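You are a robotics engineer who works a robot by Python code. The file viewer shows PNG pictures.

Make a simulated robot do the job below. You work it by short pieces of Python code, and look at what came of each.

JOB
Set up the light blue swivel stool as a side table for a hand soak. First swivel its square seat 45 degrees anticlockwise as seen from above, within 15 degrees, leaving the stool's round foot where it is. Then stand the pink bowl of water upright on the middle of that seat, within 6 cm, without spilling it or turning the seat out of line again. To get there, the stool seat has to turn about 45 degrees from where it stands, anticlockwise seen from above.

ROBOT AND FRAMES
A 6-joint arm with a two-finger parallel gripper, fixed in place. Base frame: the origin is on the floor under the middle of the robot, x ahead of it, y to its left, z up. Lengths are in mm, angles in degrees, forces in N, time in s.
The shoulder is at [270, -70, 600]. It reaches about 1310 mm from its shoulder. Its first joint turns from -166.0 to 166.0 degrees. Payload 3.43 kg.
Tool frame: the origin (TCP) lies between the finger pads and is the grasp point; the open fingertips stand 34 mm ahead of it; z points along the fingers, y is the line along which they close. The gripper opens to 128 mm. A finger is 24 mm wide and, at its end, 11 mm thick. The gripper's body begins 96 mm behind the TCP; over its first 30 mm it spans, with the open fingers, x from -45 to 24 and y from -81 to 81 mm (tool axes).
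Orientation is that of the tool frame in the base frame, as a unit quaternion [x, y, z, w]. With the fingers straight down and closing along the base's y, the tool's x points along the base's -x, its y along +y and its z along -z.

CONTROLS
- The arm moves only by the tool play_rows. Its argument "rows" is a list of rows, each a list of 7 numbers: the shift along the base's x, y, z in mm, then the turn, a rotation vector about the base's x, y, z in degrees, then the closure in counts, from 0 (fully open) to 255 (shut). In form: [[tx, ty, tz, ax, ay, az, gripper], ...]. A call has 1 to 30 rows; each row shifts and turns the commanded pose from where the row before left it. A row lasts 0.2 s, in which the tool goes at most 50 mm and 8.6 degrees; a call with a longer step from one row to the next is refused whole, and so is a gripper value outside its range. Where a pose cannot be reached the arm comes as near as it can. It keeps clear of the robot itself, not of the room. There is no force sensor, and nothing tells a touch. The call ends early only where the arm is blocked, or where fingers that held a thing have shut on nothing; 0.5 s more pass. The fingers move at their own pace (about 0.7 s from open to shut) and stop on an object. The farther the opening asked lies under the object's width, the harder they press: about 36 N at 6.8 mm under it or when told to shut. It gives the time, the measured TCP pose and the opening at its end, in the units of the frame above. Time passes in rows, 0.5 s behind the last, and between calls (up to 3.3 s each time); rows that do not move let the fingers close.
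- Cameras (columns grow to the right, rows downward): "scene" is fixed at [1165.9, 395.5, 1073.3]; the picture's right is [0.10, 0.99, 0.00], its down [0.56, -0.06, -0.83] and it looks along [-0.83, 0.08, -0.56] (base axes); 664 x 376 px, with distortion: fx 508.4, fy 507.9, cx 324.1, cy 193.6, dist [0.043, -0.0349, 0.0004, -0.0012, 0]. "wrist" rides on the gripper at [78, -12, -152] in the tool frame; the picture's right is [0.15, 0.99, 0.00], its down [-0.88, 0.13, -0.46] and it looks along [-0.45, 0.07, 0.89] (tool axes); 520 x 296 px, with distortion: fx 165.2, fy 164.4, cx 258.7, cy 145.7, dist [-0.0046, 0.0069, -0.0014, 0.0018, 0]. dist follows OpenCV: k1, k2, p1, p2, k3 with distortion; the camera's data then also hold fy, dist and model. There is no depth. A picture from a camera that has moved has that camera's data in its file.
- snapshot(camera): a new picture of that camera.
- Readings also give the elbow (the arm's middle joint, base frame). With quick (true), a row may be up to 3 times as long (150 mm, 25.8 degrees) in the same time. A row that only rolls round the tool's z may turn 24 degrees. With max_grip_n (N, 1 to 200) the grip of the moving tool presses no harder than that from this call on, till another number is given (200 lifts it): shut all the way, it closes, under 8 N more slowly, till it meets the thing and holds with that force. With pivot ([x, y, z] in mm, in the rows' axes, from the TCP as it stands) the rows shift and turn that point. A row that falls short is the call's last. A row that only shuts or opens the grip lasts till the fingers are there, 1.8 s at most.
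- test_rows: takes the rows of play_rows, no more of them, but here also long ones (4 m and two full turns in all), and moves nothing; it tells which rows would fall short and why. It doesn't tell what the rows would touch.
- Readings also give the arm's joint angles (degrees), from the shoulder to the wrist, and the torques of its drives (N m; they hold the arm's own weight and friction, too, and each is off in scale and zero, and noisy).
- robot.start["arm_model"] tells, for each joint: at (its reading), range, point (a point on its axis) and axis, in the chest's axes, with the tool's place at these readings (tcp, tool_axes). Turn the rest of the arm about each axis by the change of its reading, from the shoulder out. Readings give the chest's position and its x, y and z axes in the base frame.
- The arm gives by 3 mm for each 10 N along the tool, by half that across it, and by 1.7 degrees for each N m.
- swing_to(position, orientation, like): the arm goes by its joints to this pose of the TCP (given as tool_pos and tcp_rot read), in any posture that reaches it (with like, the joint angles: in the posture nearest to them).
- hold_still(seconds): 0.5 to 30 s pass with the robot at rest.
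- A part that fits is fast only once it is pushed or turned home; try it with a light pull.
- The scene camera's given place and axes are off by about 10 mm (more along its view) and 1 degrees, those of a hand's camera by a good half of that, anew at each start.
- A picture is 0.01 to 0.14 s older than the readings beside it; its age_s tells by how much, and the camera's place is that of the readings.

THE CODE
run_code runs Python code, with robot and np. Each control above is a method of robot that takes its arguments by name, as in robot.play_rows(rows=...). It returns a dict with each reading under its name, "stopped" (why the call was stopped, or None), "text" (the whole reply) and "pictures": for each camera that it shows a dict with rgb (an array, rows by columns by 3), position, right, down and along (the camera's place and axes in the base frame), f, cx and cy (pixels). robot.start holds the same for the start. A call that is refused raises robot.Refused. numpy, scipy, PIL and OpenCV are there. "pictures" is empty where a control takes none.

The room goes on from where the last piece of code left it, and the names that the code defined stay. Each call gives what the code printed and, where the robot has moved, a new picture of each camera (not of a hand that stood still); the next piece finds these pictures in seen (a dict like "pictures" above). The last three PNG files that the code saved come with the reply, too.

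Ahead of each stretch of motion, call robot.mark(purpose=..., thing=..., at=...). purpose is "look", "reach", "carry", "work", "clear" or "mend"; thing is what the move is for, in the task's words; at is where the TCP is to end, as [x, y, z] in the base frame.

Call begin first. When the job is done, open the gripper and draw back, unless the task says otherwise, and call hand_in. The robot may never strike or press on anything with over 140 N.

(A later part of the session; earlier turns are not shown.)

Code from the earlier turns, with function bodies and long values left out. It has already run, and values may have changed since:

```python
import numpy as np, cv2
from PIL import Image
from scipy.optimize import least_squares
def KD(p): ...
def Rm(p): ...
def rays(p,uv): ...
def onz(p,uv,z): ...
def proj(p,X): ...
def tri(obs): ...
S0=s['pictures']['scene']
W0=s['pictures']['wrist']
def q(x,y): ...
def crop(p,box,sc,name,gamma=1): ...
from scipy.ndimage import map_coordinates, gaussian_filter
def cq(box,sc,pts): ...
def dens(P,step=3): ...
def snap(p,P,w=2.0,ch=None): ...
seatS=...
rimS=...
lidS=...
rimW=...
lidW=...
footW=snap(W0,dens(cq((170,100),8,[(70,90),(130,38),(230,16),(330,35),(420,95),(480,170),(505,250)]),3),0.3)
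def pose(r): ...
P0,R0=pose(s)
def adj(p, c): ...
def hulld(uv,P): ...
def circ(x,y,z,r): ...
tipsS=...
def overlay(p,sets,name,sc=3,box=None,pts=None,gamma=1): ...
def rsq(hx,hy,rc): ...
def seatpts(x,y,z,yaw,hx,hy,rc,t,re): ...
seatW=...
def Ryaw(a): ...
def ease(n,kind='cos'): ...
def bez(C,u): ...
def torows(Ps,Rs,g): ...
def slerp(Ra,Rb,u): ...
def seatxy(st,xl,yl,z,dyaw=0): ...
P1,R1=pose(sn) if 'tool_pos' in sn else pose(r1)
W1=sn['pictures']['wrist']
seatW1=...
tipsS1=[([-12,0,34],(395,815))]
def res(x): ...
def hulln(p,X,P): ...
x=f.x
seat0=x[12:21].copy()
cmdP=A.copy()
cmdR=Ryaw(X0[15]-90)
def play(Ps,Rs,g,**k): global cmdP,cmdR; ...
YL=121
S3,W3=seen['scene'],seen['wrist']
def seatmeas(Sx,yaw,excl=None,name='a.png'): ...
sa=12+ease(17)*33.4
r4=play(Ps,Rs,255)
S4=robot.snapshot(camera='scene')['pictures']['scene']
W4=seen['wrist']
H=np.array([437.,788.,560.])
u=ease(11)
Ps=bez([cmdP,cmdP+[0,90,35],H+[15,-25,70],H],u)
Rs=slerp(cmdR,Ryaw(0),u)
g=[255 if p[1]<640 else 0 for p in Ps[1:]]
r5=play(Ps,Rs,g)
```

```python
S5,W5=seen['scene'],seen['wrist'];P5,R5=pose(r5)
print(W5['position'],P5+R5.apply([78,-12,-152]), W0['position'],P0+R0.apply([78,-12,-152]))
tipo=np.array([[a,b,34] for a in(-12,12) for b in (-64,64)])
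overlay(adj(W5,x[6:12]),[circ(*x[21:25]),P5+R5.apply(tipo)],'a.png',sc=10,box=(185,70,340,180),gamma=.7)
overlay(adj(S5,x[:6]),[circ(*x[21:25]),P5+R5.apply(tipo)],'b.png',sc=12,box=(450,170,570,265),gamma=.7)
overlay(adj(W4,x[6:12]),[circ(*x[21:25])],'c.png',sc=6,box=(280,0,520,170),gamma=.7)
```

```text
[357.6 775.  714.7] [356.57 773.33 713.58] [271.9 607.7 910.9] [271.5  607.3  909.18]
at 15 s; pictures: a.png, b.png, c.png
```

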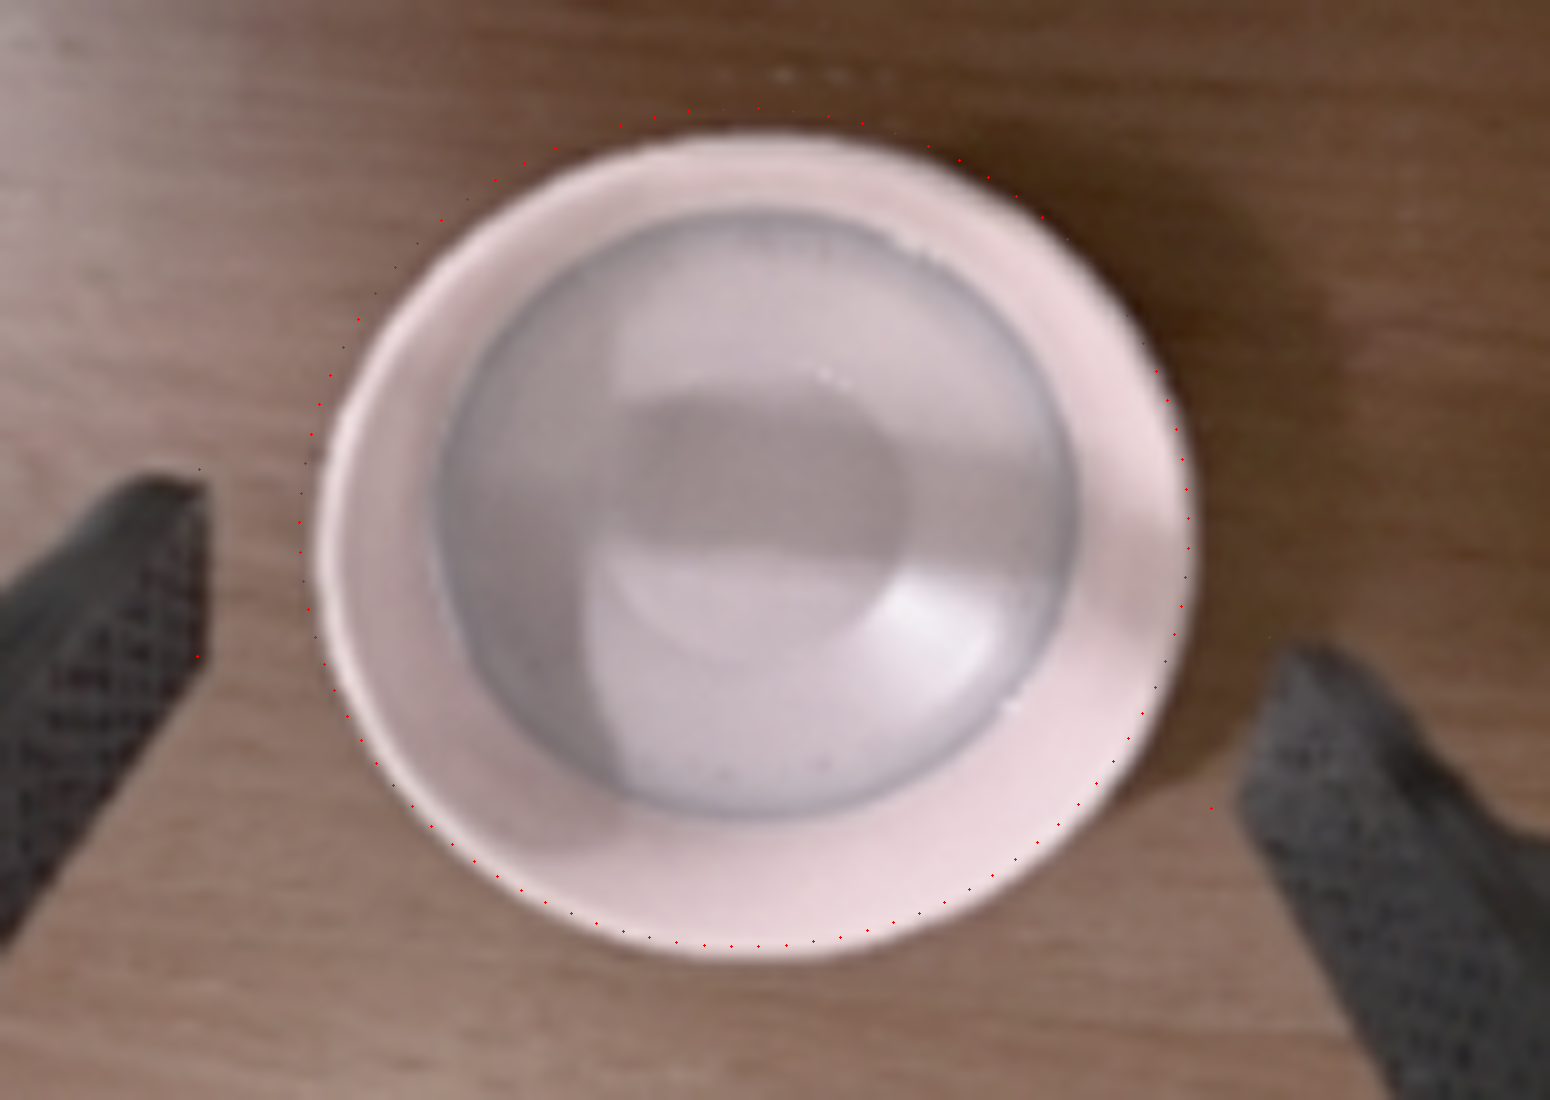

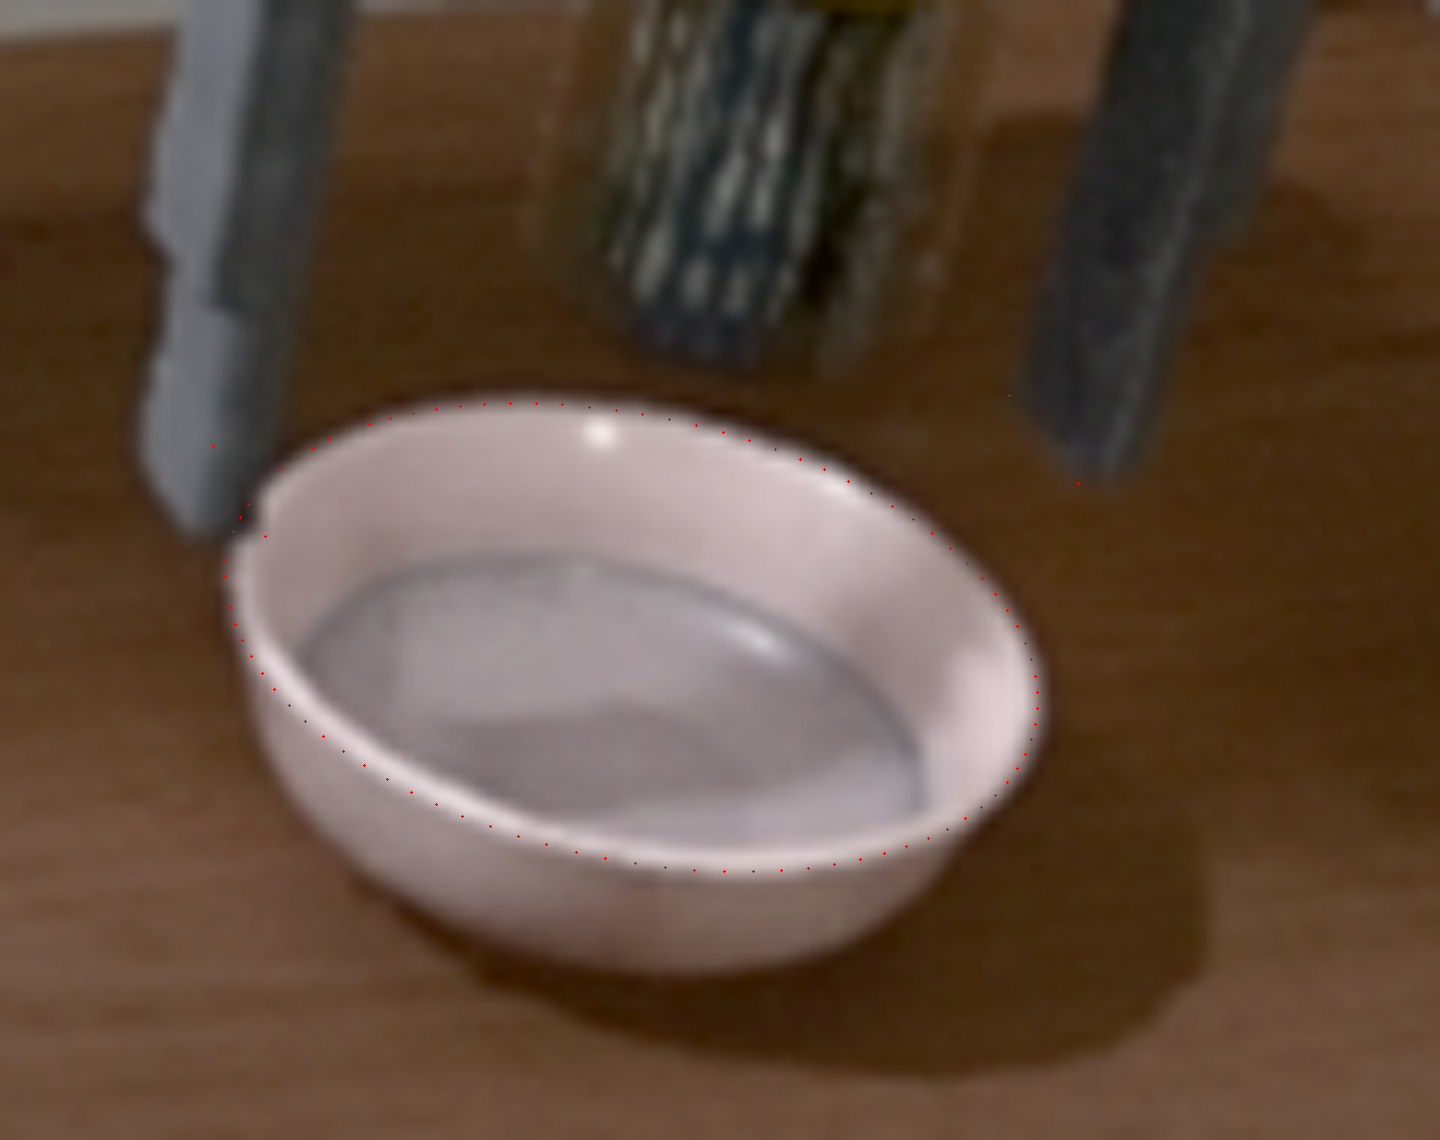

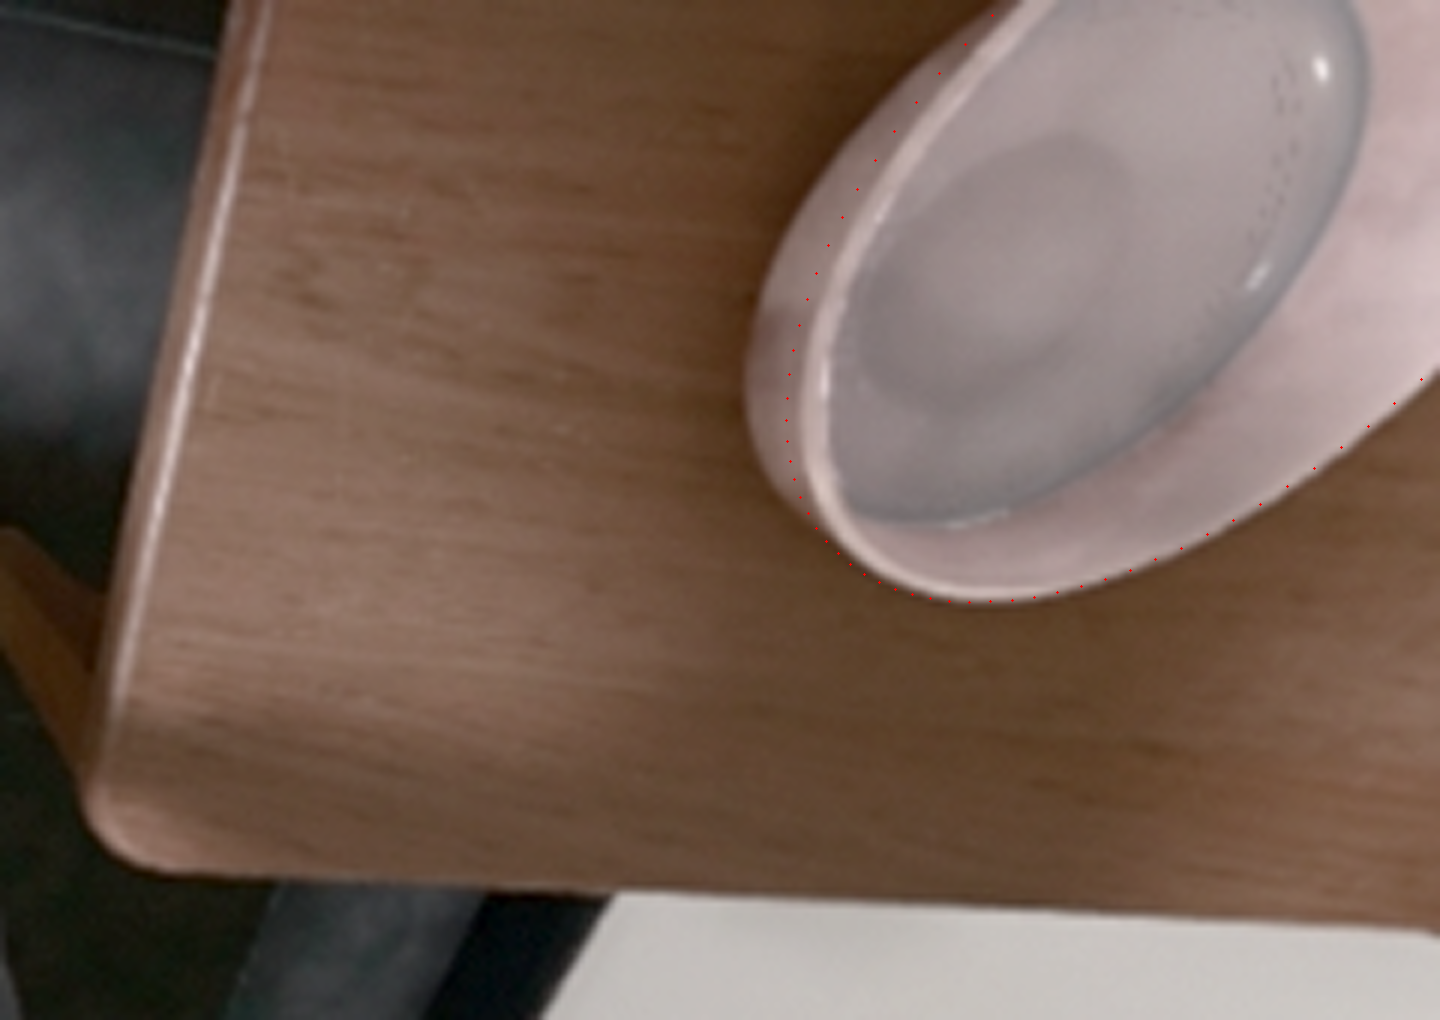

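```python
bx=(185,70)
a_=np.linspace(0,2*np.pi,70,endpoint=False)
rimW5=snap(W5,proj(adj(W5,x[6:12]),circ(x[21]+2.5,x[22]+1.8,x[23],x[24]))[::2],2.5)
watW5=snap(W5,dens(cq(bx,10,[(433,500),(470,370),(560,265),(680,212),(780,207),(880,232),(990,305),(1060,410),(1080,520),(1050,650),(960,755),(850,812),(740,822),(630,795),(530,735),(460,630)]),4),1)
watS=snap(S5,dens(cq((450,170),12,[(305,645),(350,595),(430,560),(540,552),(660,570),(770,615),(860,680),(915,750),(925,790)]),3),.8)
rimW4=[snap(W4,dens(cq((280,0),6,[(840,548),(900,588),(990,602),(1100,582),(1250,510),(1420,385)]),4),1.5),dens(cq((280,0),6,[(1005,15),(930,100),(860,210),(815,320),(800,420),(808,490)]),5)]
tipsW=[([12,-64,34],(207,483)),([-12,-64,34],(210,660)),([12,64,34],(1288,645)),([-12,64,34],(1238,805))]
tipsS5=[([-12,-64,34],(258,535)),([-12,64,34],(1082,485)),([12,64,34],(1022,405))]
def tw(L,w): 
    T=np.array([t for t,_ in L],float);T[:,0]*=w/12;return T
def res(x):
    cs,cw=x[:6],x[6:12];S=adj(S0,cs);st=x[12:21];bw=x[21:25];ld=x[25:30];r=[]
    e=x[34:].reshape(4,6);W,Wb,Wd,We=[adj(w,cw+k) for w,k in zip([W0,W1,W4,W5],e)]
    r+=[cs/[.7,.7,.7,6,6,10],cw/[.4,.4,.4,4,4,5],(e/[.12,.12,.12,.8,.8,.8]).ravel()]
    sp=seatpts(*st)
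    r+=[hulld(proj(S,sp),np.vstack(seatS))/.7,hulld(proj(W,sp),np.vstack(seatW))/.7]
    r+=[hulln(Wb,sp,np.vstack(seatW1))/.7]
    rim=np.vstack([circ(bw[0],bw[1],bw[2]-1.5+1.5*np.sin(a),bw[3]-1.5+1.5*np.cos(a)) for a in np.radians([-30,0,30,60,90])])
    r+=[hulld(proj(S,rim),rimS)/.7,hulld(proj(W,rim),rimW)/.7,hulld(proj(We,rim),rimW5)/.5,hulln(Wd,rim,rimW4[0])/.7]
    wt=circ(bw[0],bw[1],x[31],x[32])
    r+=[hulld(proj(S,wt),watS)/1,hulld(proj(We,wt),watW5)/1]
    lp=np.vstack([circ(*ld[:4]),circ(ld[0],ld[1],ld[2]-ld[4],ld[3])])
    r+=[hulld(proj(S,lp),lidS)/.8,hulld(proj(W,lp),lidW)/.8]
    r+=[hulld(proj(W,circ(st[0],st[1],8,x[30])),footW)/1.5]
    r+=[[(st[8]-10)/5]]
    r+=[(proj(S,P0+R0.apply(tw(tipsS,x[33])))-cq((355,0),10,[u for _,u in tipsS])).ravel()/.8]
    r+=[(proj(S,P1+R1.apply(tw(tipsS1,x[33])))-cq((430,260),10,[u for _,u in tipsS1])).ravel()/1.]
    r+=[(proj(S,P5+R5.apply(tw(tipsS5,x[33])))-cq((450,170),12,[u for _,u in tipsS5])).ravel()/.5]
    r+=[(proj(We,P5+R5.apply(tw(tipsW,x[33])))-cq((185,70),10,[u for _,u in tipsW])).ravel()/.4]
    return np.concatenate(r)
xold=x.copy()
f=least_squares(res,np.r_[x[:31],478,48,12,np.zeros(24)],loss='soft_l1');xx=f.x
sd=np.sqrt(np.diag(np.linalg.inv(f.jac.T@f.jac)))
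for n,a,b in [('cs',0,6),('cw',6,12),('seat',12,21),('bowl',21,25),('lid',25,30),('foot,water,tip',30,34),('e',34,58)]: print(n,xx[a:b],sd[a:b])
print(np.std(f.fun),f.fun[-26:])
print('bowl rel tcp',xx[21:24]-P5)
def cropc(p,box,sc,name):
    x0,y0,x1,y1=box;a=p['rgb'][y0:y1,x0:x1].astype(float);g=a.mean(2)+3
    h=np.clip(128+500*(g/gaussian_filter(g,5)-1),0,255).astype(np.uint8)
    Image.fromarray(h).resize(((x1-x0)*sc,(y1-y0)*sc),Image.BICUBIC).save(name)
cropc(W5,(130,0,450,200),5,'a.png');cropc(W4,(280,0,520,170),6,'b.png');cropc(W0,(245,15,450,185),7,'c.png')
```

```text
cs [ -0.04   0.6   -0.14  -6.57  -3.74 -10.93] [0.11 0.16 0.11 2.73 1.88 2.14]
cw [ 0.3  -0.02  0.85  0.54 -2.89  2.05] [0.22 0.15 0.16 1.21 1.19 0.84]
seat [696.11 341.01 561.92  45.15 219.03 199.49  59.9   35.58  10.87] [1.32 1.07 2.01 0.15 0.77 0.71 0.81 3.65 2.82]
bowl [438.08 787.79 500.72  59.84] [0.39 0.41 0.69 0.26]
lid [281.77 876.04 547.72  36.53  10.76] [0.81 0.97 1.06 0.39 1.01]
foot,water,tip [176.2  478.56  48.1   11.25] [2.48 0.86 0.32 0.27]
e [ 0.06 -0.07  0.11  0.75  0.44  0.97  0.03  0.03 -0.    0.23  0.13 -0.22 -0.02 -0.03 -0.   -0.03 -0.04 -0.16 -0.04  0.08 -0.04 -1.57 -0.8  -0.21] [0.12 0.11 0.13 1.03 0.81 0.98 0.11 0.11 0.11 0.78 0.74 0.77 0.12 0.12 0.11 0.76 0.69 0.77 0.12 0.15 0.12 1.14 0.84 0.7 ]
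0.39410207401909686 [ 1.02 -0.57 -0.2  -0.47 -0.76 -0.29  0.31 -0.02 -0.43 -0.34  1.17  0.57  0.65  0.15 -1.02 -0.52 -1.79 -1.08  1.9   0.04  0.61 -0.35 -0.68  0.21
 -1.86  0.39]
bowl rel tcp [  3.58   1.69 -60.88]
at 15 s; pictures: a.png, b.png, c.png
```

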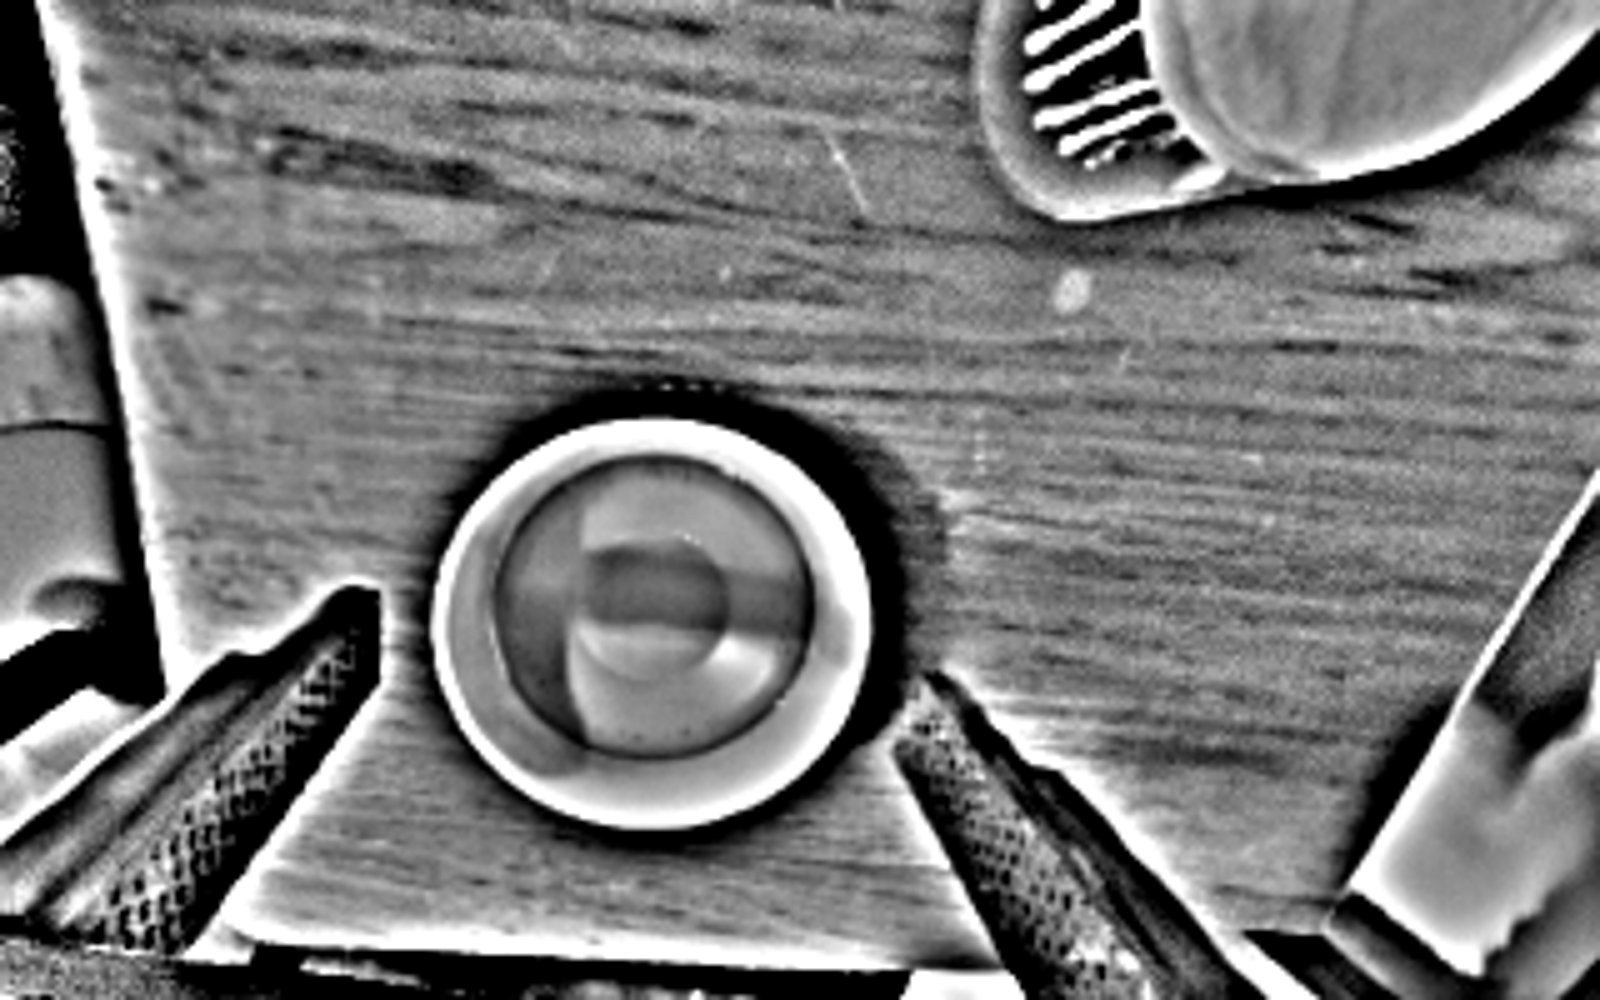

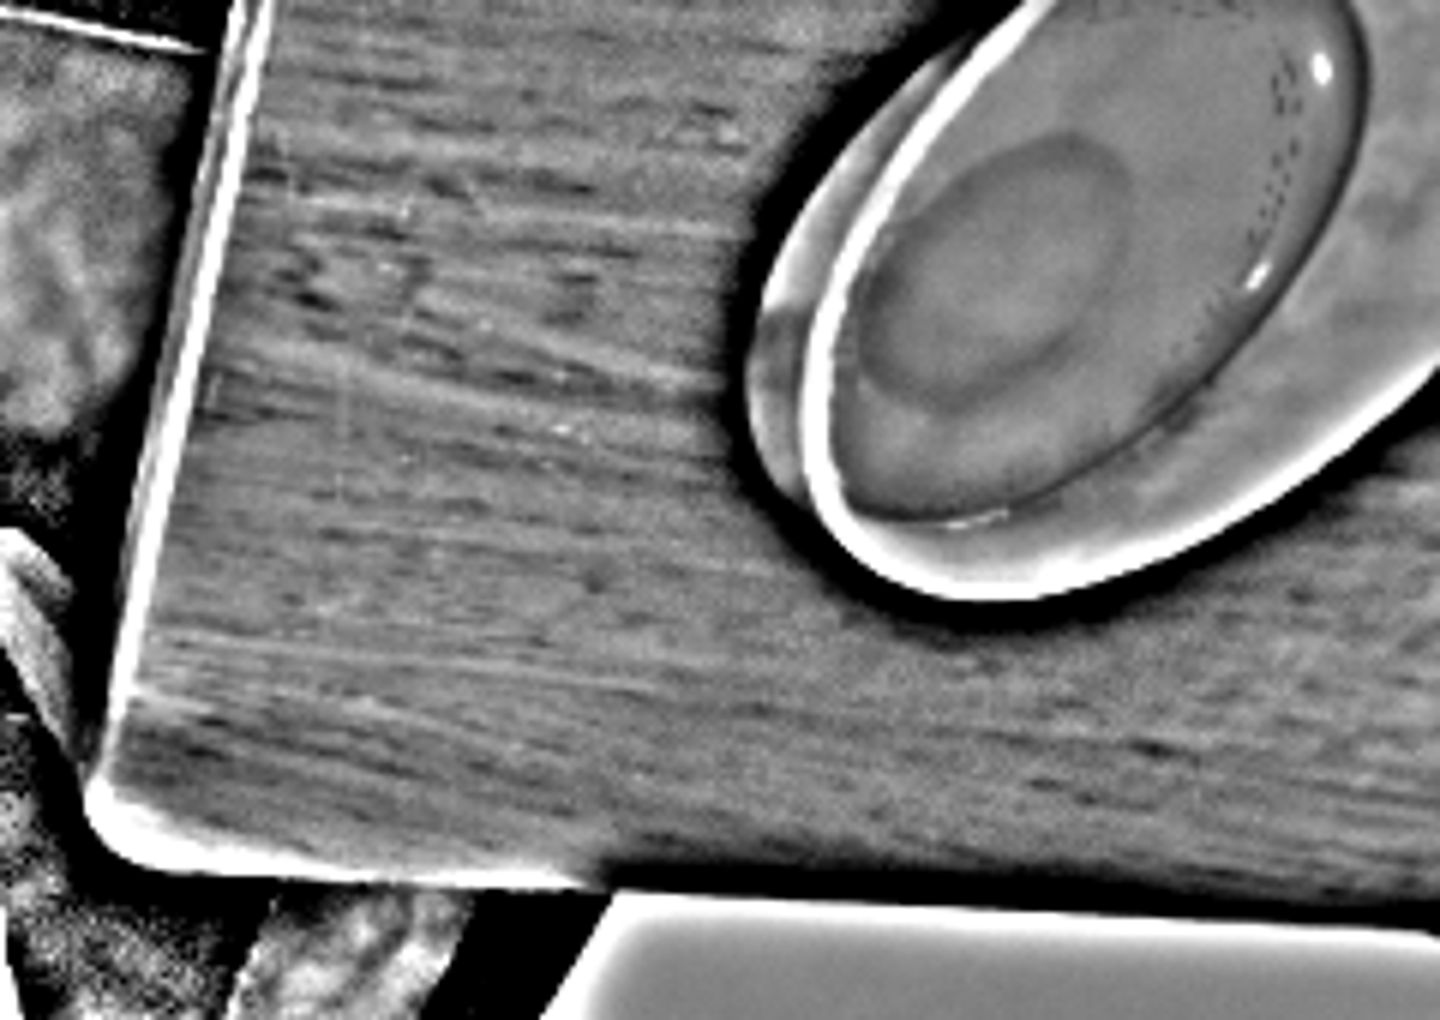

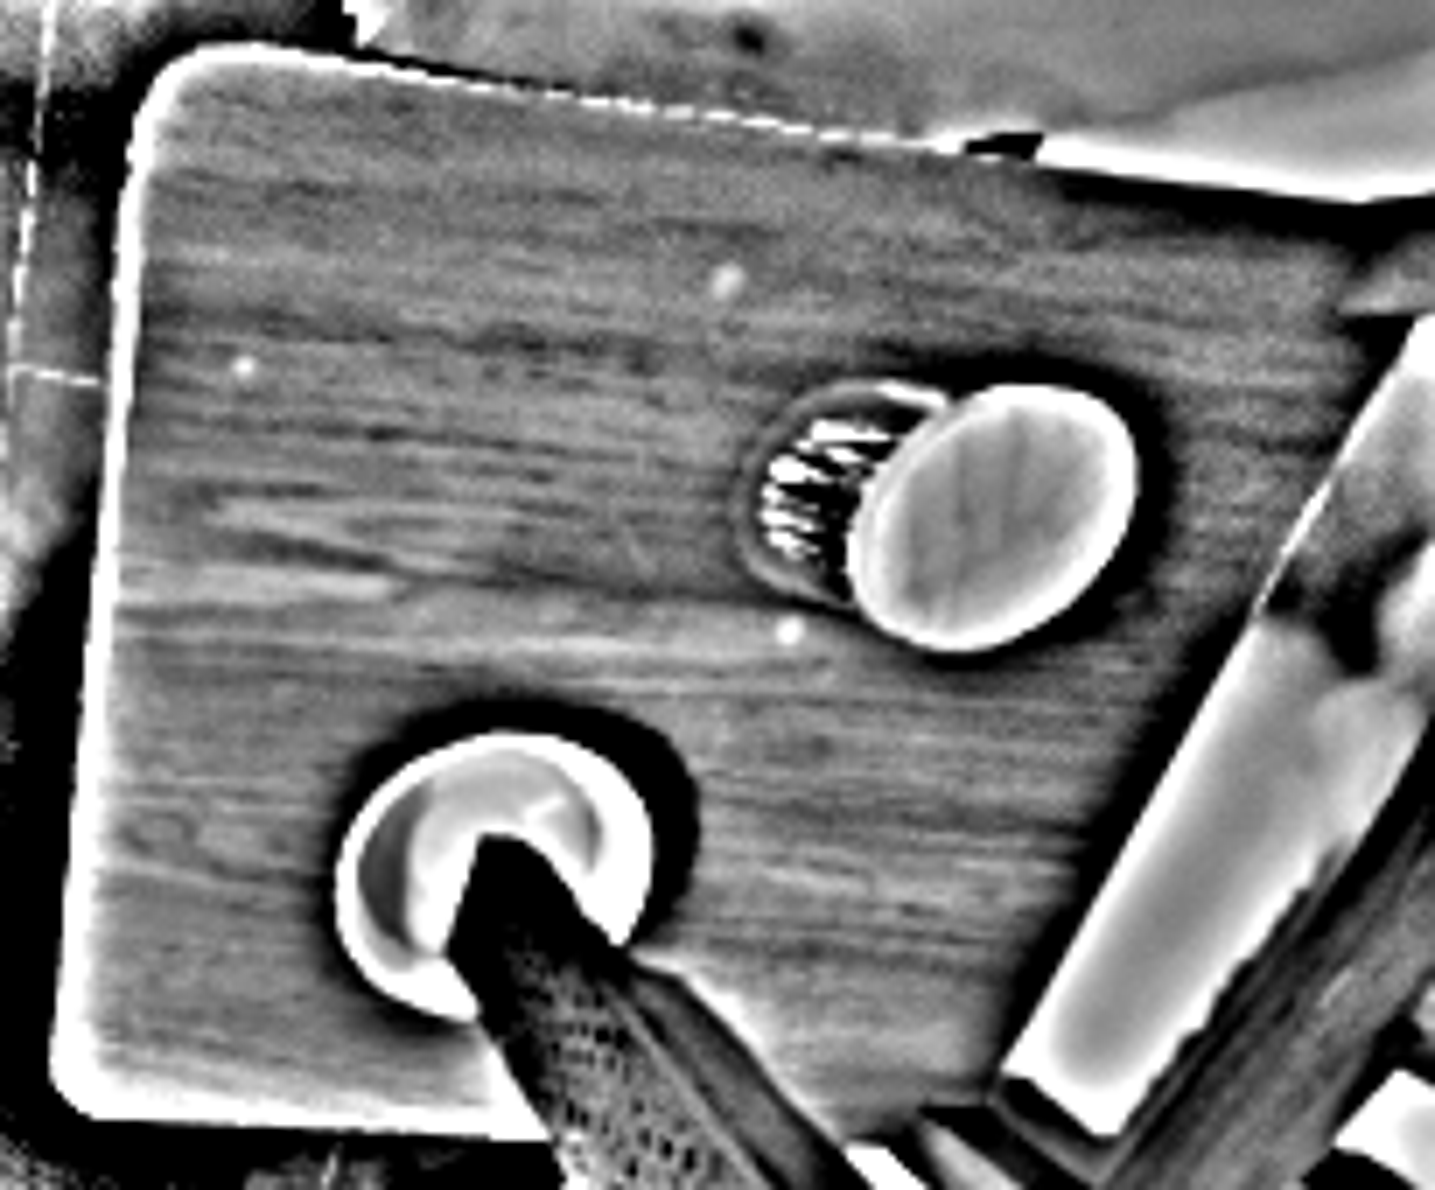

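```python
e=xx[34:].reshape(4,6);Wa,Wb,Wd,We=[adj(w,xx[6:12]+k) for w,k in zip([W0,W1,W4,W5],e)];Sa=adj(S0,xx[:6])
print(tri([(We,cq((130,0),5,(1072,290))),(Wa,cq((245,15),7,(790,631))),(Sa,cq((450,135),8,(598,570)))]))
print(tri([(Wa,cq((245,15),7,(727,281))),(Sa,cq((450,135),8,(188,368)))]))
# plane sweep on the wood grain
def hp(p):
    g=p['rgb'].astype(float).mean(2)+3;return g
gx,gy=np.meshgrid(np.arange(425,560,1.),np.arange(650,705,1.))
for z in range(448,472,2):
    X=np.c_[gx.ravel(),gy.ravel(),np.full(gx.size,z)];v=[]
    for p in (Wd,We):
        uv=proj(p,X);a=map_coordinates(hp(p),[uv[:,1],uv[:,0]],order=1).reshape(gx.shape);a=gaussian_filter(a,1)/gaussian_filter(a,4)-1;v.append(a[:,:25].ravel())
    print(z,round(np.corrcoef(*v)[0,1],2),end='; ')
```

```text
(array([333.6, 886.1, 455.2]), [np.float64(0.2), np.float64(0.2), np.float64(0.1)])
(array([224.9, 813.4, 454.7]), [np.float64(0.5), np.float64(0.5)])
448 -0.06; 450 0.2; 452 0.42; 454 0.51; 456 0.4; 458 0.12; 460 -0.16; 462 -0.28; 464 -0.26; 466 -0.19; 468 -0.11; 470 -0.01;
at 15 s; pictures: none, as the robot has not moved
```

```python
G=cmdP+[3.0,1.4,-56]
u=ease(8)
robot.mark(purpose="reach",thing="pink bowl of water",at=G.tolist())
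r6=play(bez([cmdP,G+[0,0,45],G+[0,0,35],G],u),slerp(cmdR,cmdR,u),0)
W6=robot.snapshot(camera='wrist')['pictures']['wrist'];S6=robot.snapshot(camera='scene')['pictures']['scene'];P6,R6=pose(r6)
overlay(adj(W6,xx[6:12]),[circ(*xx[21:25]),P6+R6.apply(tipo)],'a.png',sc=8,box=(165,80,355,220),gamma=.7)
overlay(adj(S6,xx[:6]),[circ(*xx[21:25]),P6+R6.apply(tipo)],'b.png',sc=10,box=(450,170,570,265),gamma=.7)
```

```text
None cmd [440.  789.4 504. ] pos [438.3, 788.6, 506.2] [-0.003, 1.0, 0.001, 0.0] open 127.8 tq [1.71, -54.66, -3.31, -14.93, -0.02, -0.01, -0.04] t 17.2
at 17 s; pictures: scene, wrist, a.png, b.png
```

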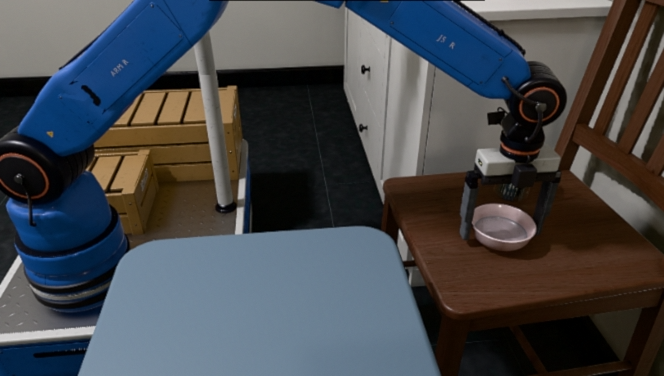

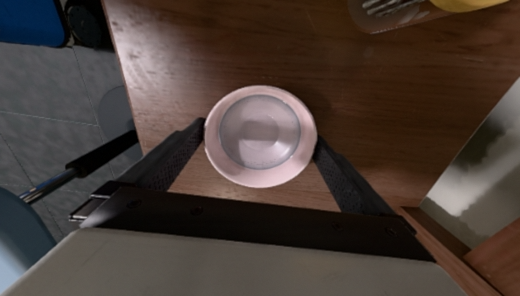

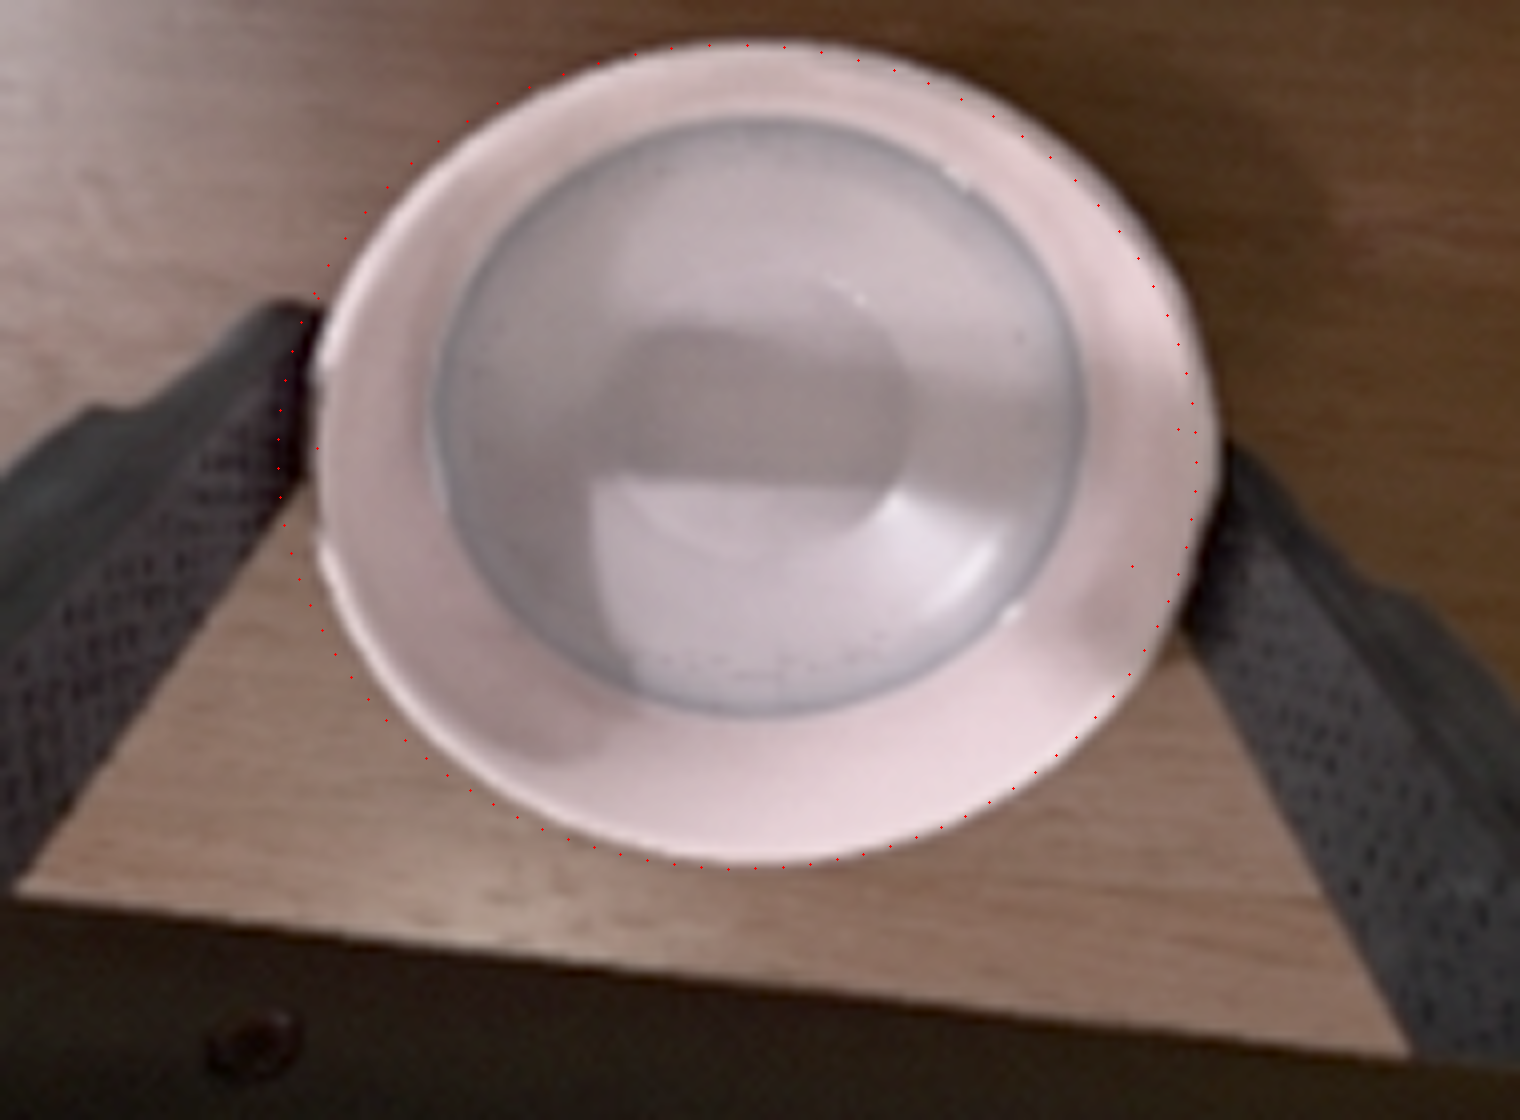

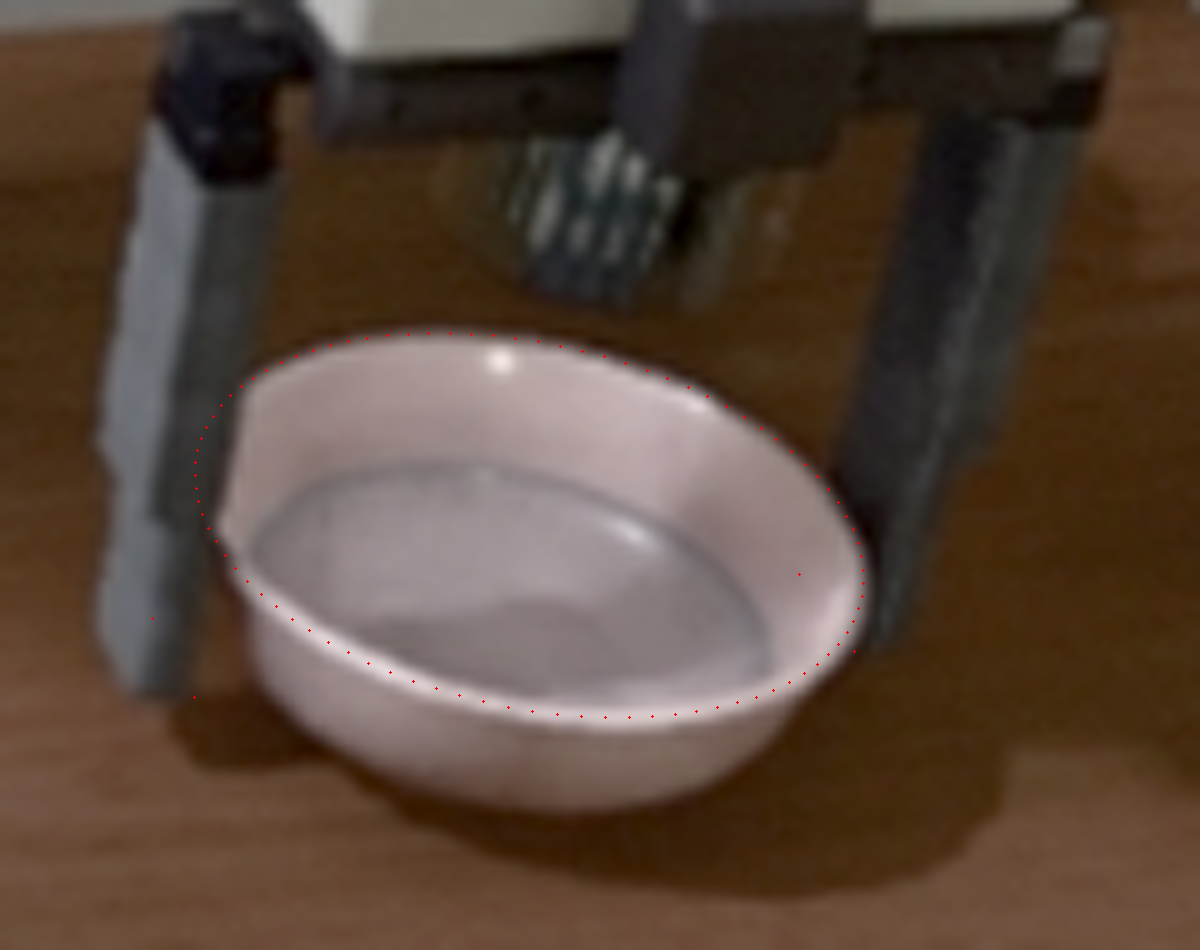

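```python
robot.mark(purpose="reach",thing="pink bowl of water",at=G.tolist())
r7=play([cmdP,cmdP],[cmdR,cmdR],255,max_grip_n=20)
```

```text
None cmd [440.  789.4 504. ] pos [438.4, 788.4, 506.5] [-0.002, 1.0, 0.0, 0.0] open 116.7 tq [2.37, -53.3, -2.77, -15.03, -0.49, 0.47, -0.09] t 18.8
at 19 s; pictures: scene, wrist
```

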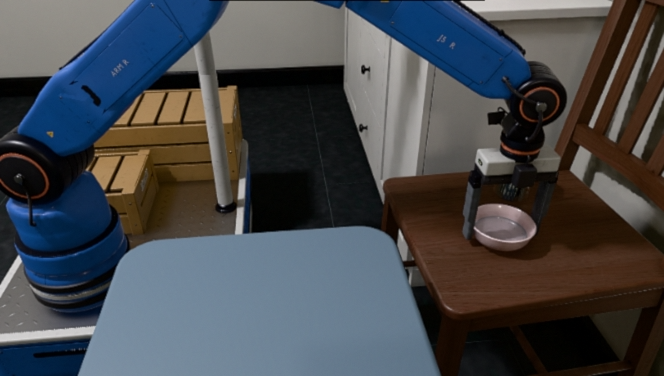

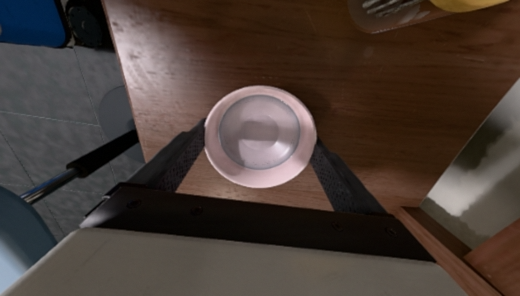

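```python
W7=seen['wrist'];S7=seen['scene']
L=cmdP+[3,-5,60]
u=ease(8)
robot.mark(purpose="carry",thing="pink bowl of water",at=L.tolist())
r8=play(bez([cmdP,cmdP+[0,0,30],L],u),slerp(cmdR,cmdR,u),255)
W8=robot.snapshot(camera='wrist')['pictures']['wrist']
a=np.hstack([W7['rgb'][70:210,180:340],W8['rgb'][70:210,180:340]]);Image.fromarray(a).resize((1600,700),Image.BICUBIC).save('a.png')
```

```text
None cmd [443.  784.4 564. ] pos [442.3, 783.8, 565.9] [-0.002, 1.0, -0.001, 0.001] open 116.7 tq [0.4, -54.18, -3.67, -17.08, -0.12, 0.11, -0.12] t 20.8
at 21 s; pictures: scene, wrist, a.png
```

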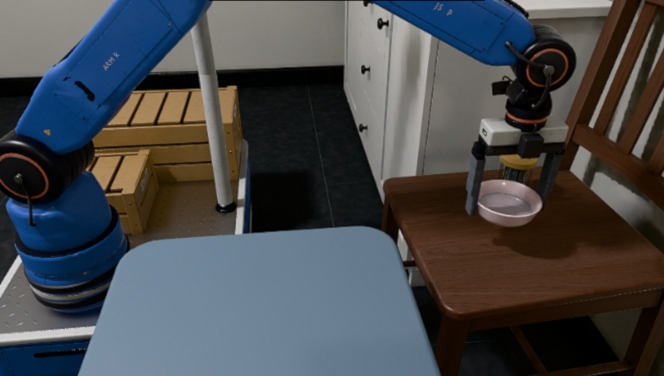

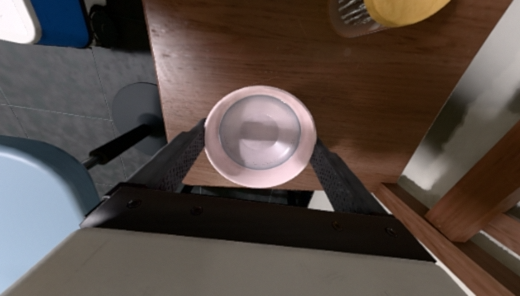

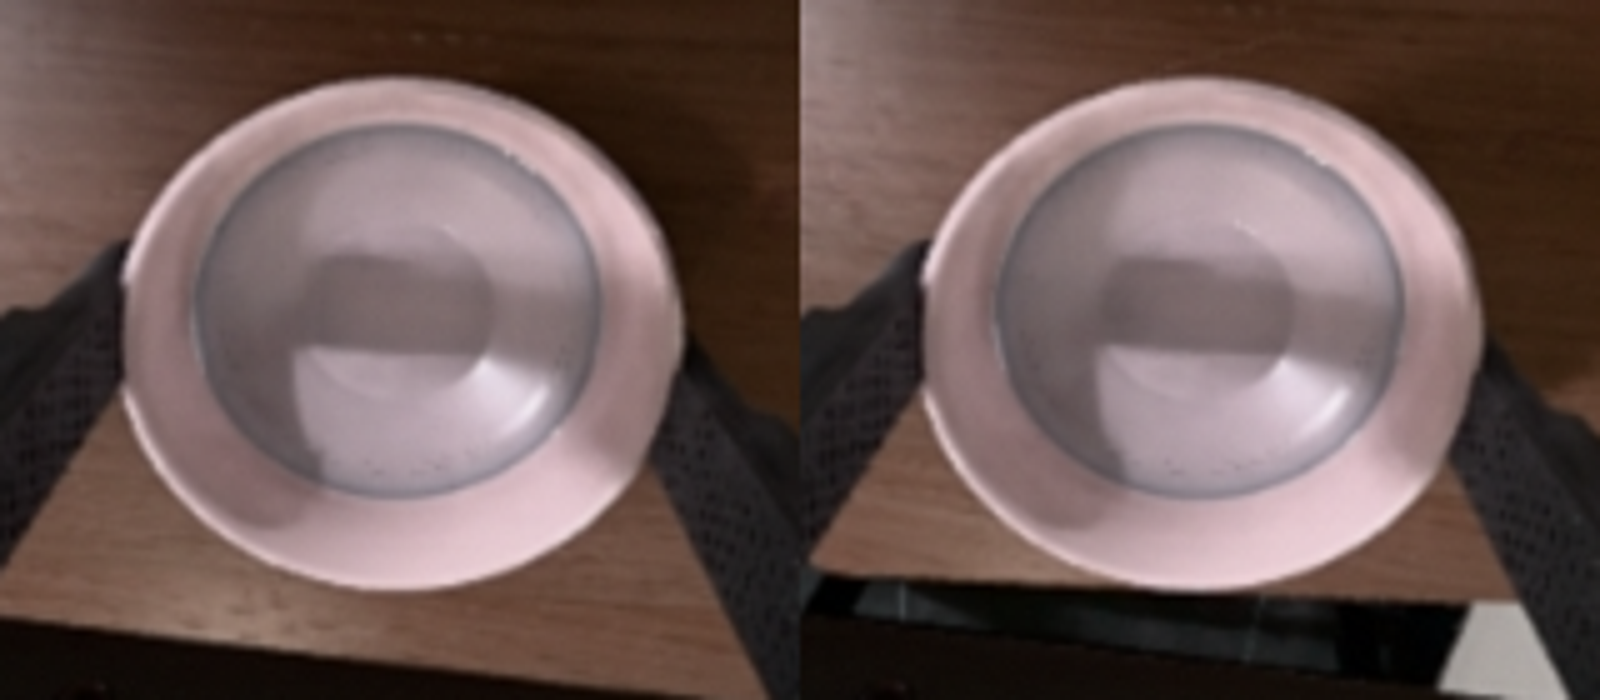

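```python
T=np.array([697.5,341.,626.])
u=ease(26,'mj')
Ps=bez([cmdP,cmdP+[10,-18,140],T+[-25,45,75],T],u)
print(Ps[::2], np.linalg.norm(np.diff(Ps,axis=0),axis=1).max())
assert all(p[2]>640 for p in Ps if 420<p[1]<660)
robot.mark(purpose="carry",thing="pink bowl of water",at=T.tolist())
r9=play(Ps,slerp(cmdR,cmdR,u),255)
```

```text
[[443.   784.4  564.  ]
 [443.18 784.08 566.25]
 [445.06 780.76 579.49]
 [453.59 765.84 605.58]
 [473.89 730.51 634.57]
 [504.92 676.57 657.44]
 [542.75 610.84 671.62]
 [583.03 540.83 677.06]
 [621.48 473.95 674.57]
 [654.22 416.92 665.49]
 [678.22 375.   651.88]
 [691.94 350.88 637.31]
 [696.84 342.18 627.84]
 [697.5  341.   626.  ]] 40.49321068973881
None cmd [697.5 341.  626. ] pos [696.6, 338.6, 628.5] [-0.002, 1.0, 0.0, 0.001] open 116.7 tq [1.68, -30.74, -2.57, -15.26, 0.0, 0.11, -0.2] t 26.2
at 26 s; pictures: scene, wrist
```

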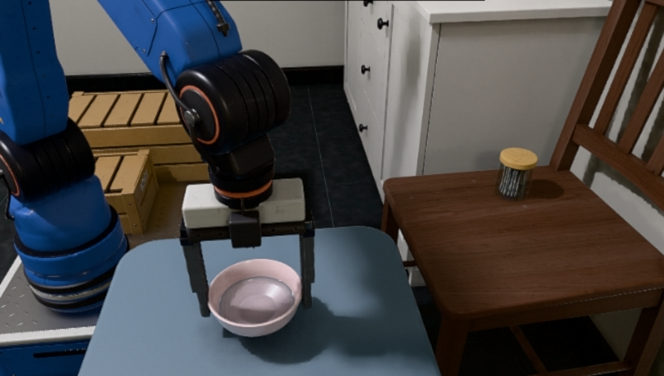

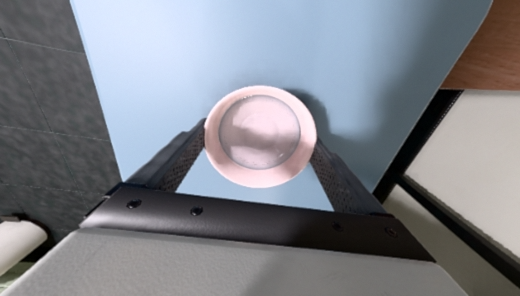

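```python
W9,S9=seen['wrist'],seen['scene'];P9,R9=pose(r9)
e9=np.vstack([snap(W9,dens([(72,8),(95,90),(118,168)],5),3),snap(W9,dens([(490,8),(470,43),(448,77)],5),3),snap(W9,dens([(435,97),(405,143),(378,185)],5),3)])
e4=snap(S4,dens([(80,368),(98,318),(117,266),(126,252),(142,243),(165,239),(260,232),(355,226),(375,228),(390,237)],6),2.5)
e4b=snap(S4,dens([(416,302),(437,368)],6),2.5)
e44=snap(W4,dens([(5,15),(100,33),(200,53),(228,65),(246,88),(252,115)],5),2)
def res2(v):
    x=v[:58];st=x[12:21].copy();st[3]=v[58];sp=seatpts(*st);k=v[59:65]
    return np.r_[res(x),k/[.12,.12,.12,.8,.8,.8],hulln(adj(W9,x[6:12]+k),sp,e9)/.7,hulld(proj(adj(S4,x[:6]),sp),np.vstack([e4,e4b]))/.7,hulln(adj(W4,x[6:12]+x[46:52]),sp,e44)/.7]
f=least_squares(res2,np.r_[xx,90.5,np.zeros(6)],loss='soft_l1');v=f.x;sd=np.sqrt(np.diag(np.linalg.inv(f.jac.T@f.jac)))
print(v[12:21],sd[12:21],v[58],v[21:25],np.std(f.fun))
e=v[34:58].reshape(4,6);Wa,Wb,Wd,We=[adj(w,v[6:12]+k) for w,k in zip([W0,W1,W4,W5],e)];Sa=adj(S0,v[:6])
print(tri([(We,cq((130,0),5,(1072,290))),(Wa,cq((245,15),7,(790,631))),(Sa,cq((450,135),8,(598,570)))]))
overlay(adj(S9,v[:6]),[circ(P9[0],P9[1],P9[2]-6,60),P9+R9.apply(tipo*[1,59/64,1])],'a.png',sc=9,box=(185,245,345,376),gamma=.8)
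```

```text
[695.38 340.87 560.43  45.14 219.12 199.43  59.38  33.13   9.25] [1.1  0.94 1.52 0.14 0.62 0.57 0.68 2.84 2.3 ] 90.22160589311206 [437.99 787.91 500.33  60.06] 0.597104850787393
(array([333. , 886.8, 454.6]), [np.float64(0.3), np.float64(0.3), np.float64(0.2)])
at 26 s; pictures: a.png
```

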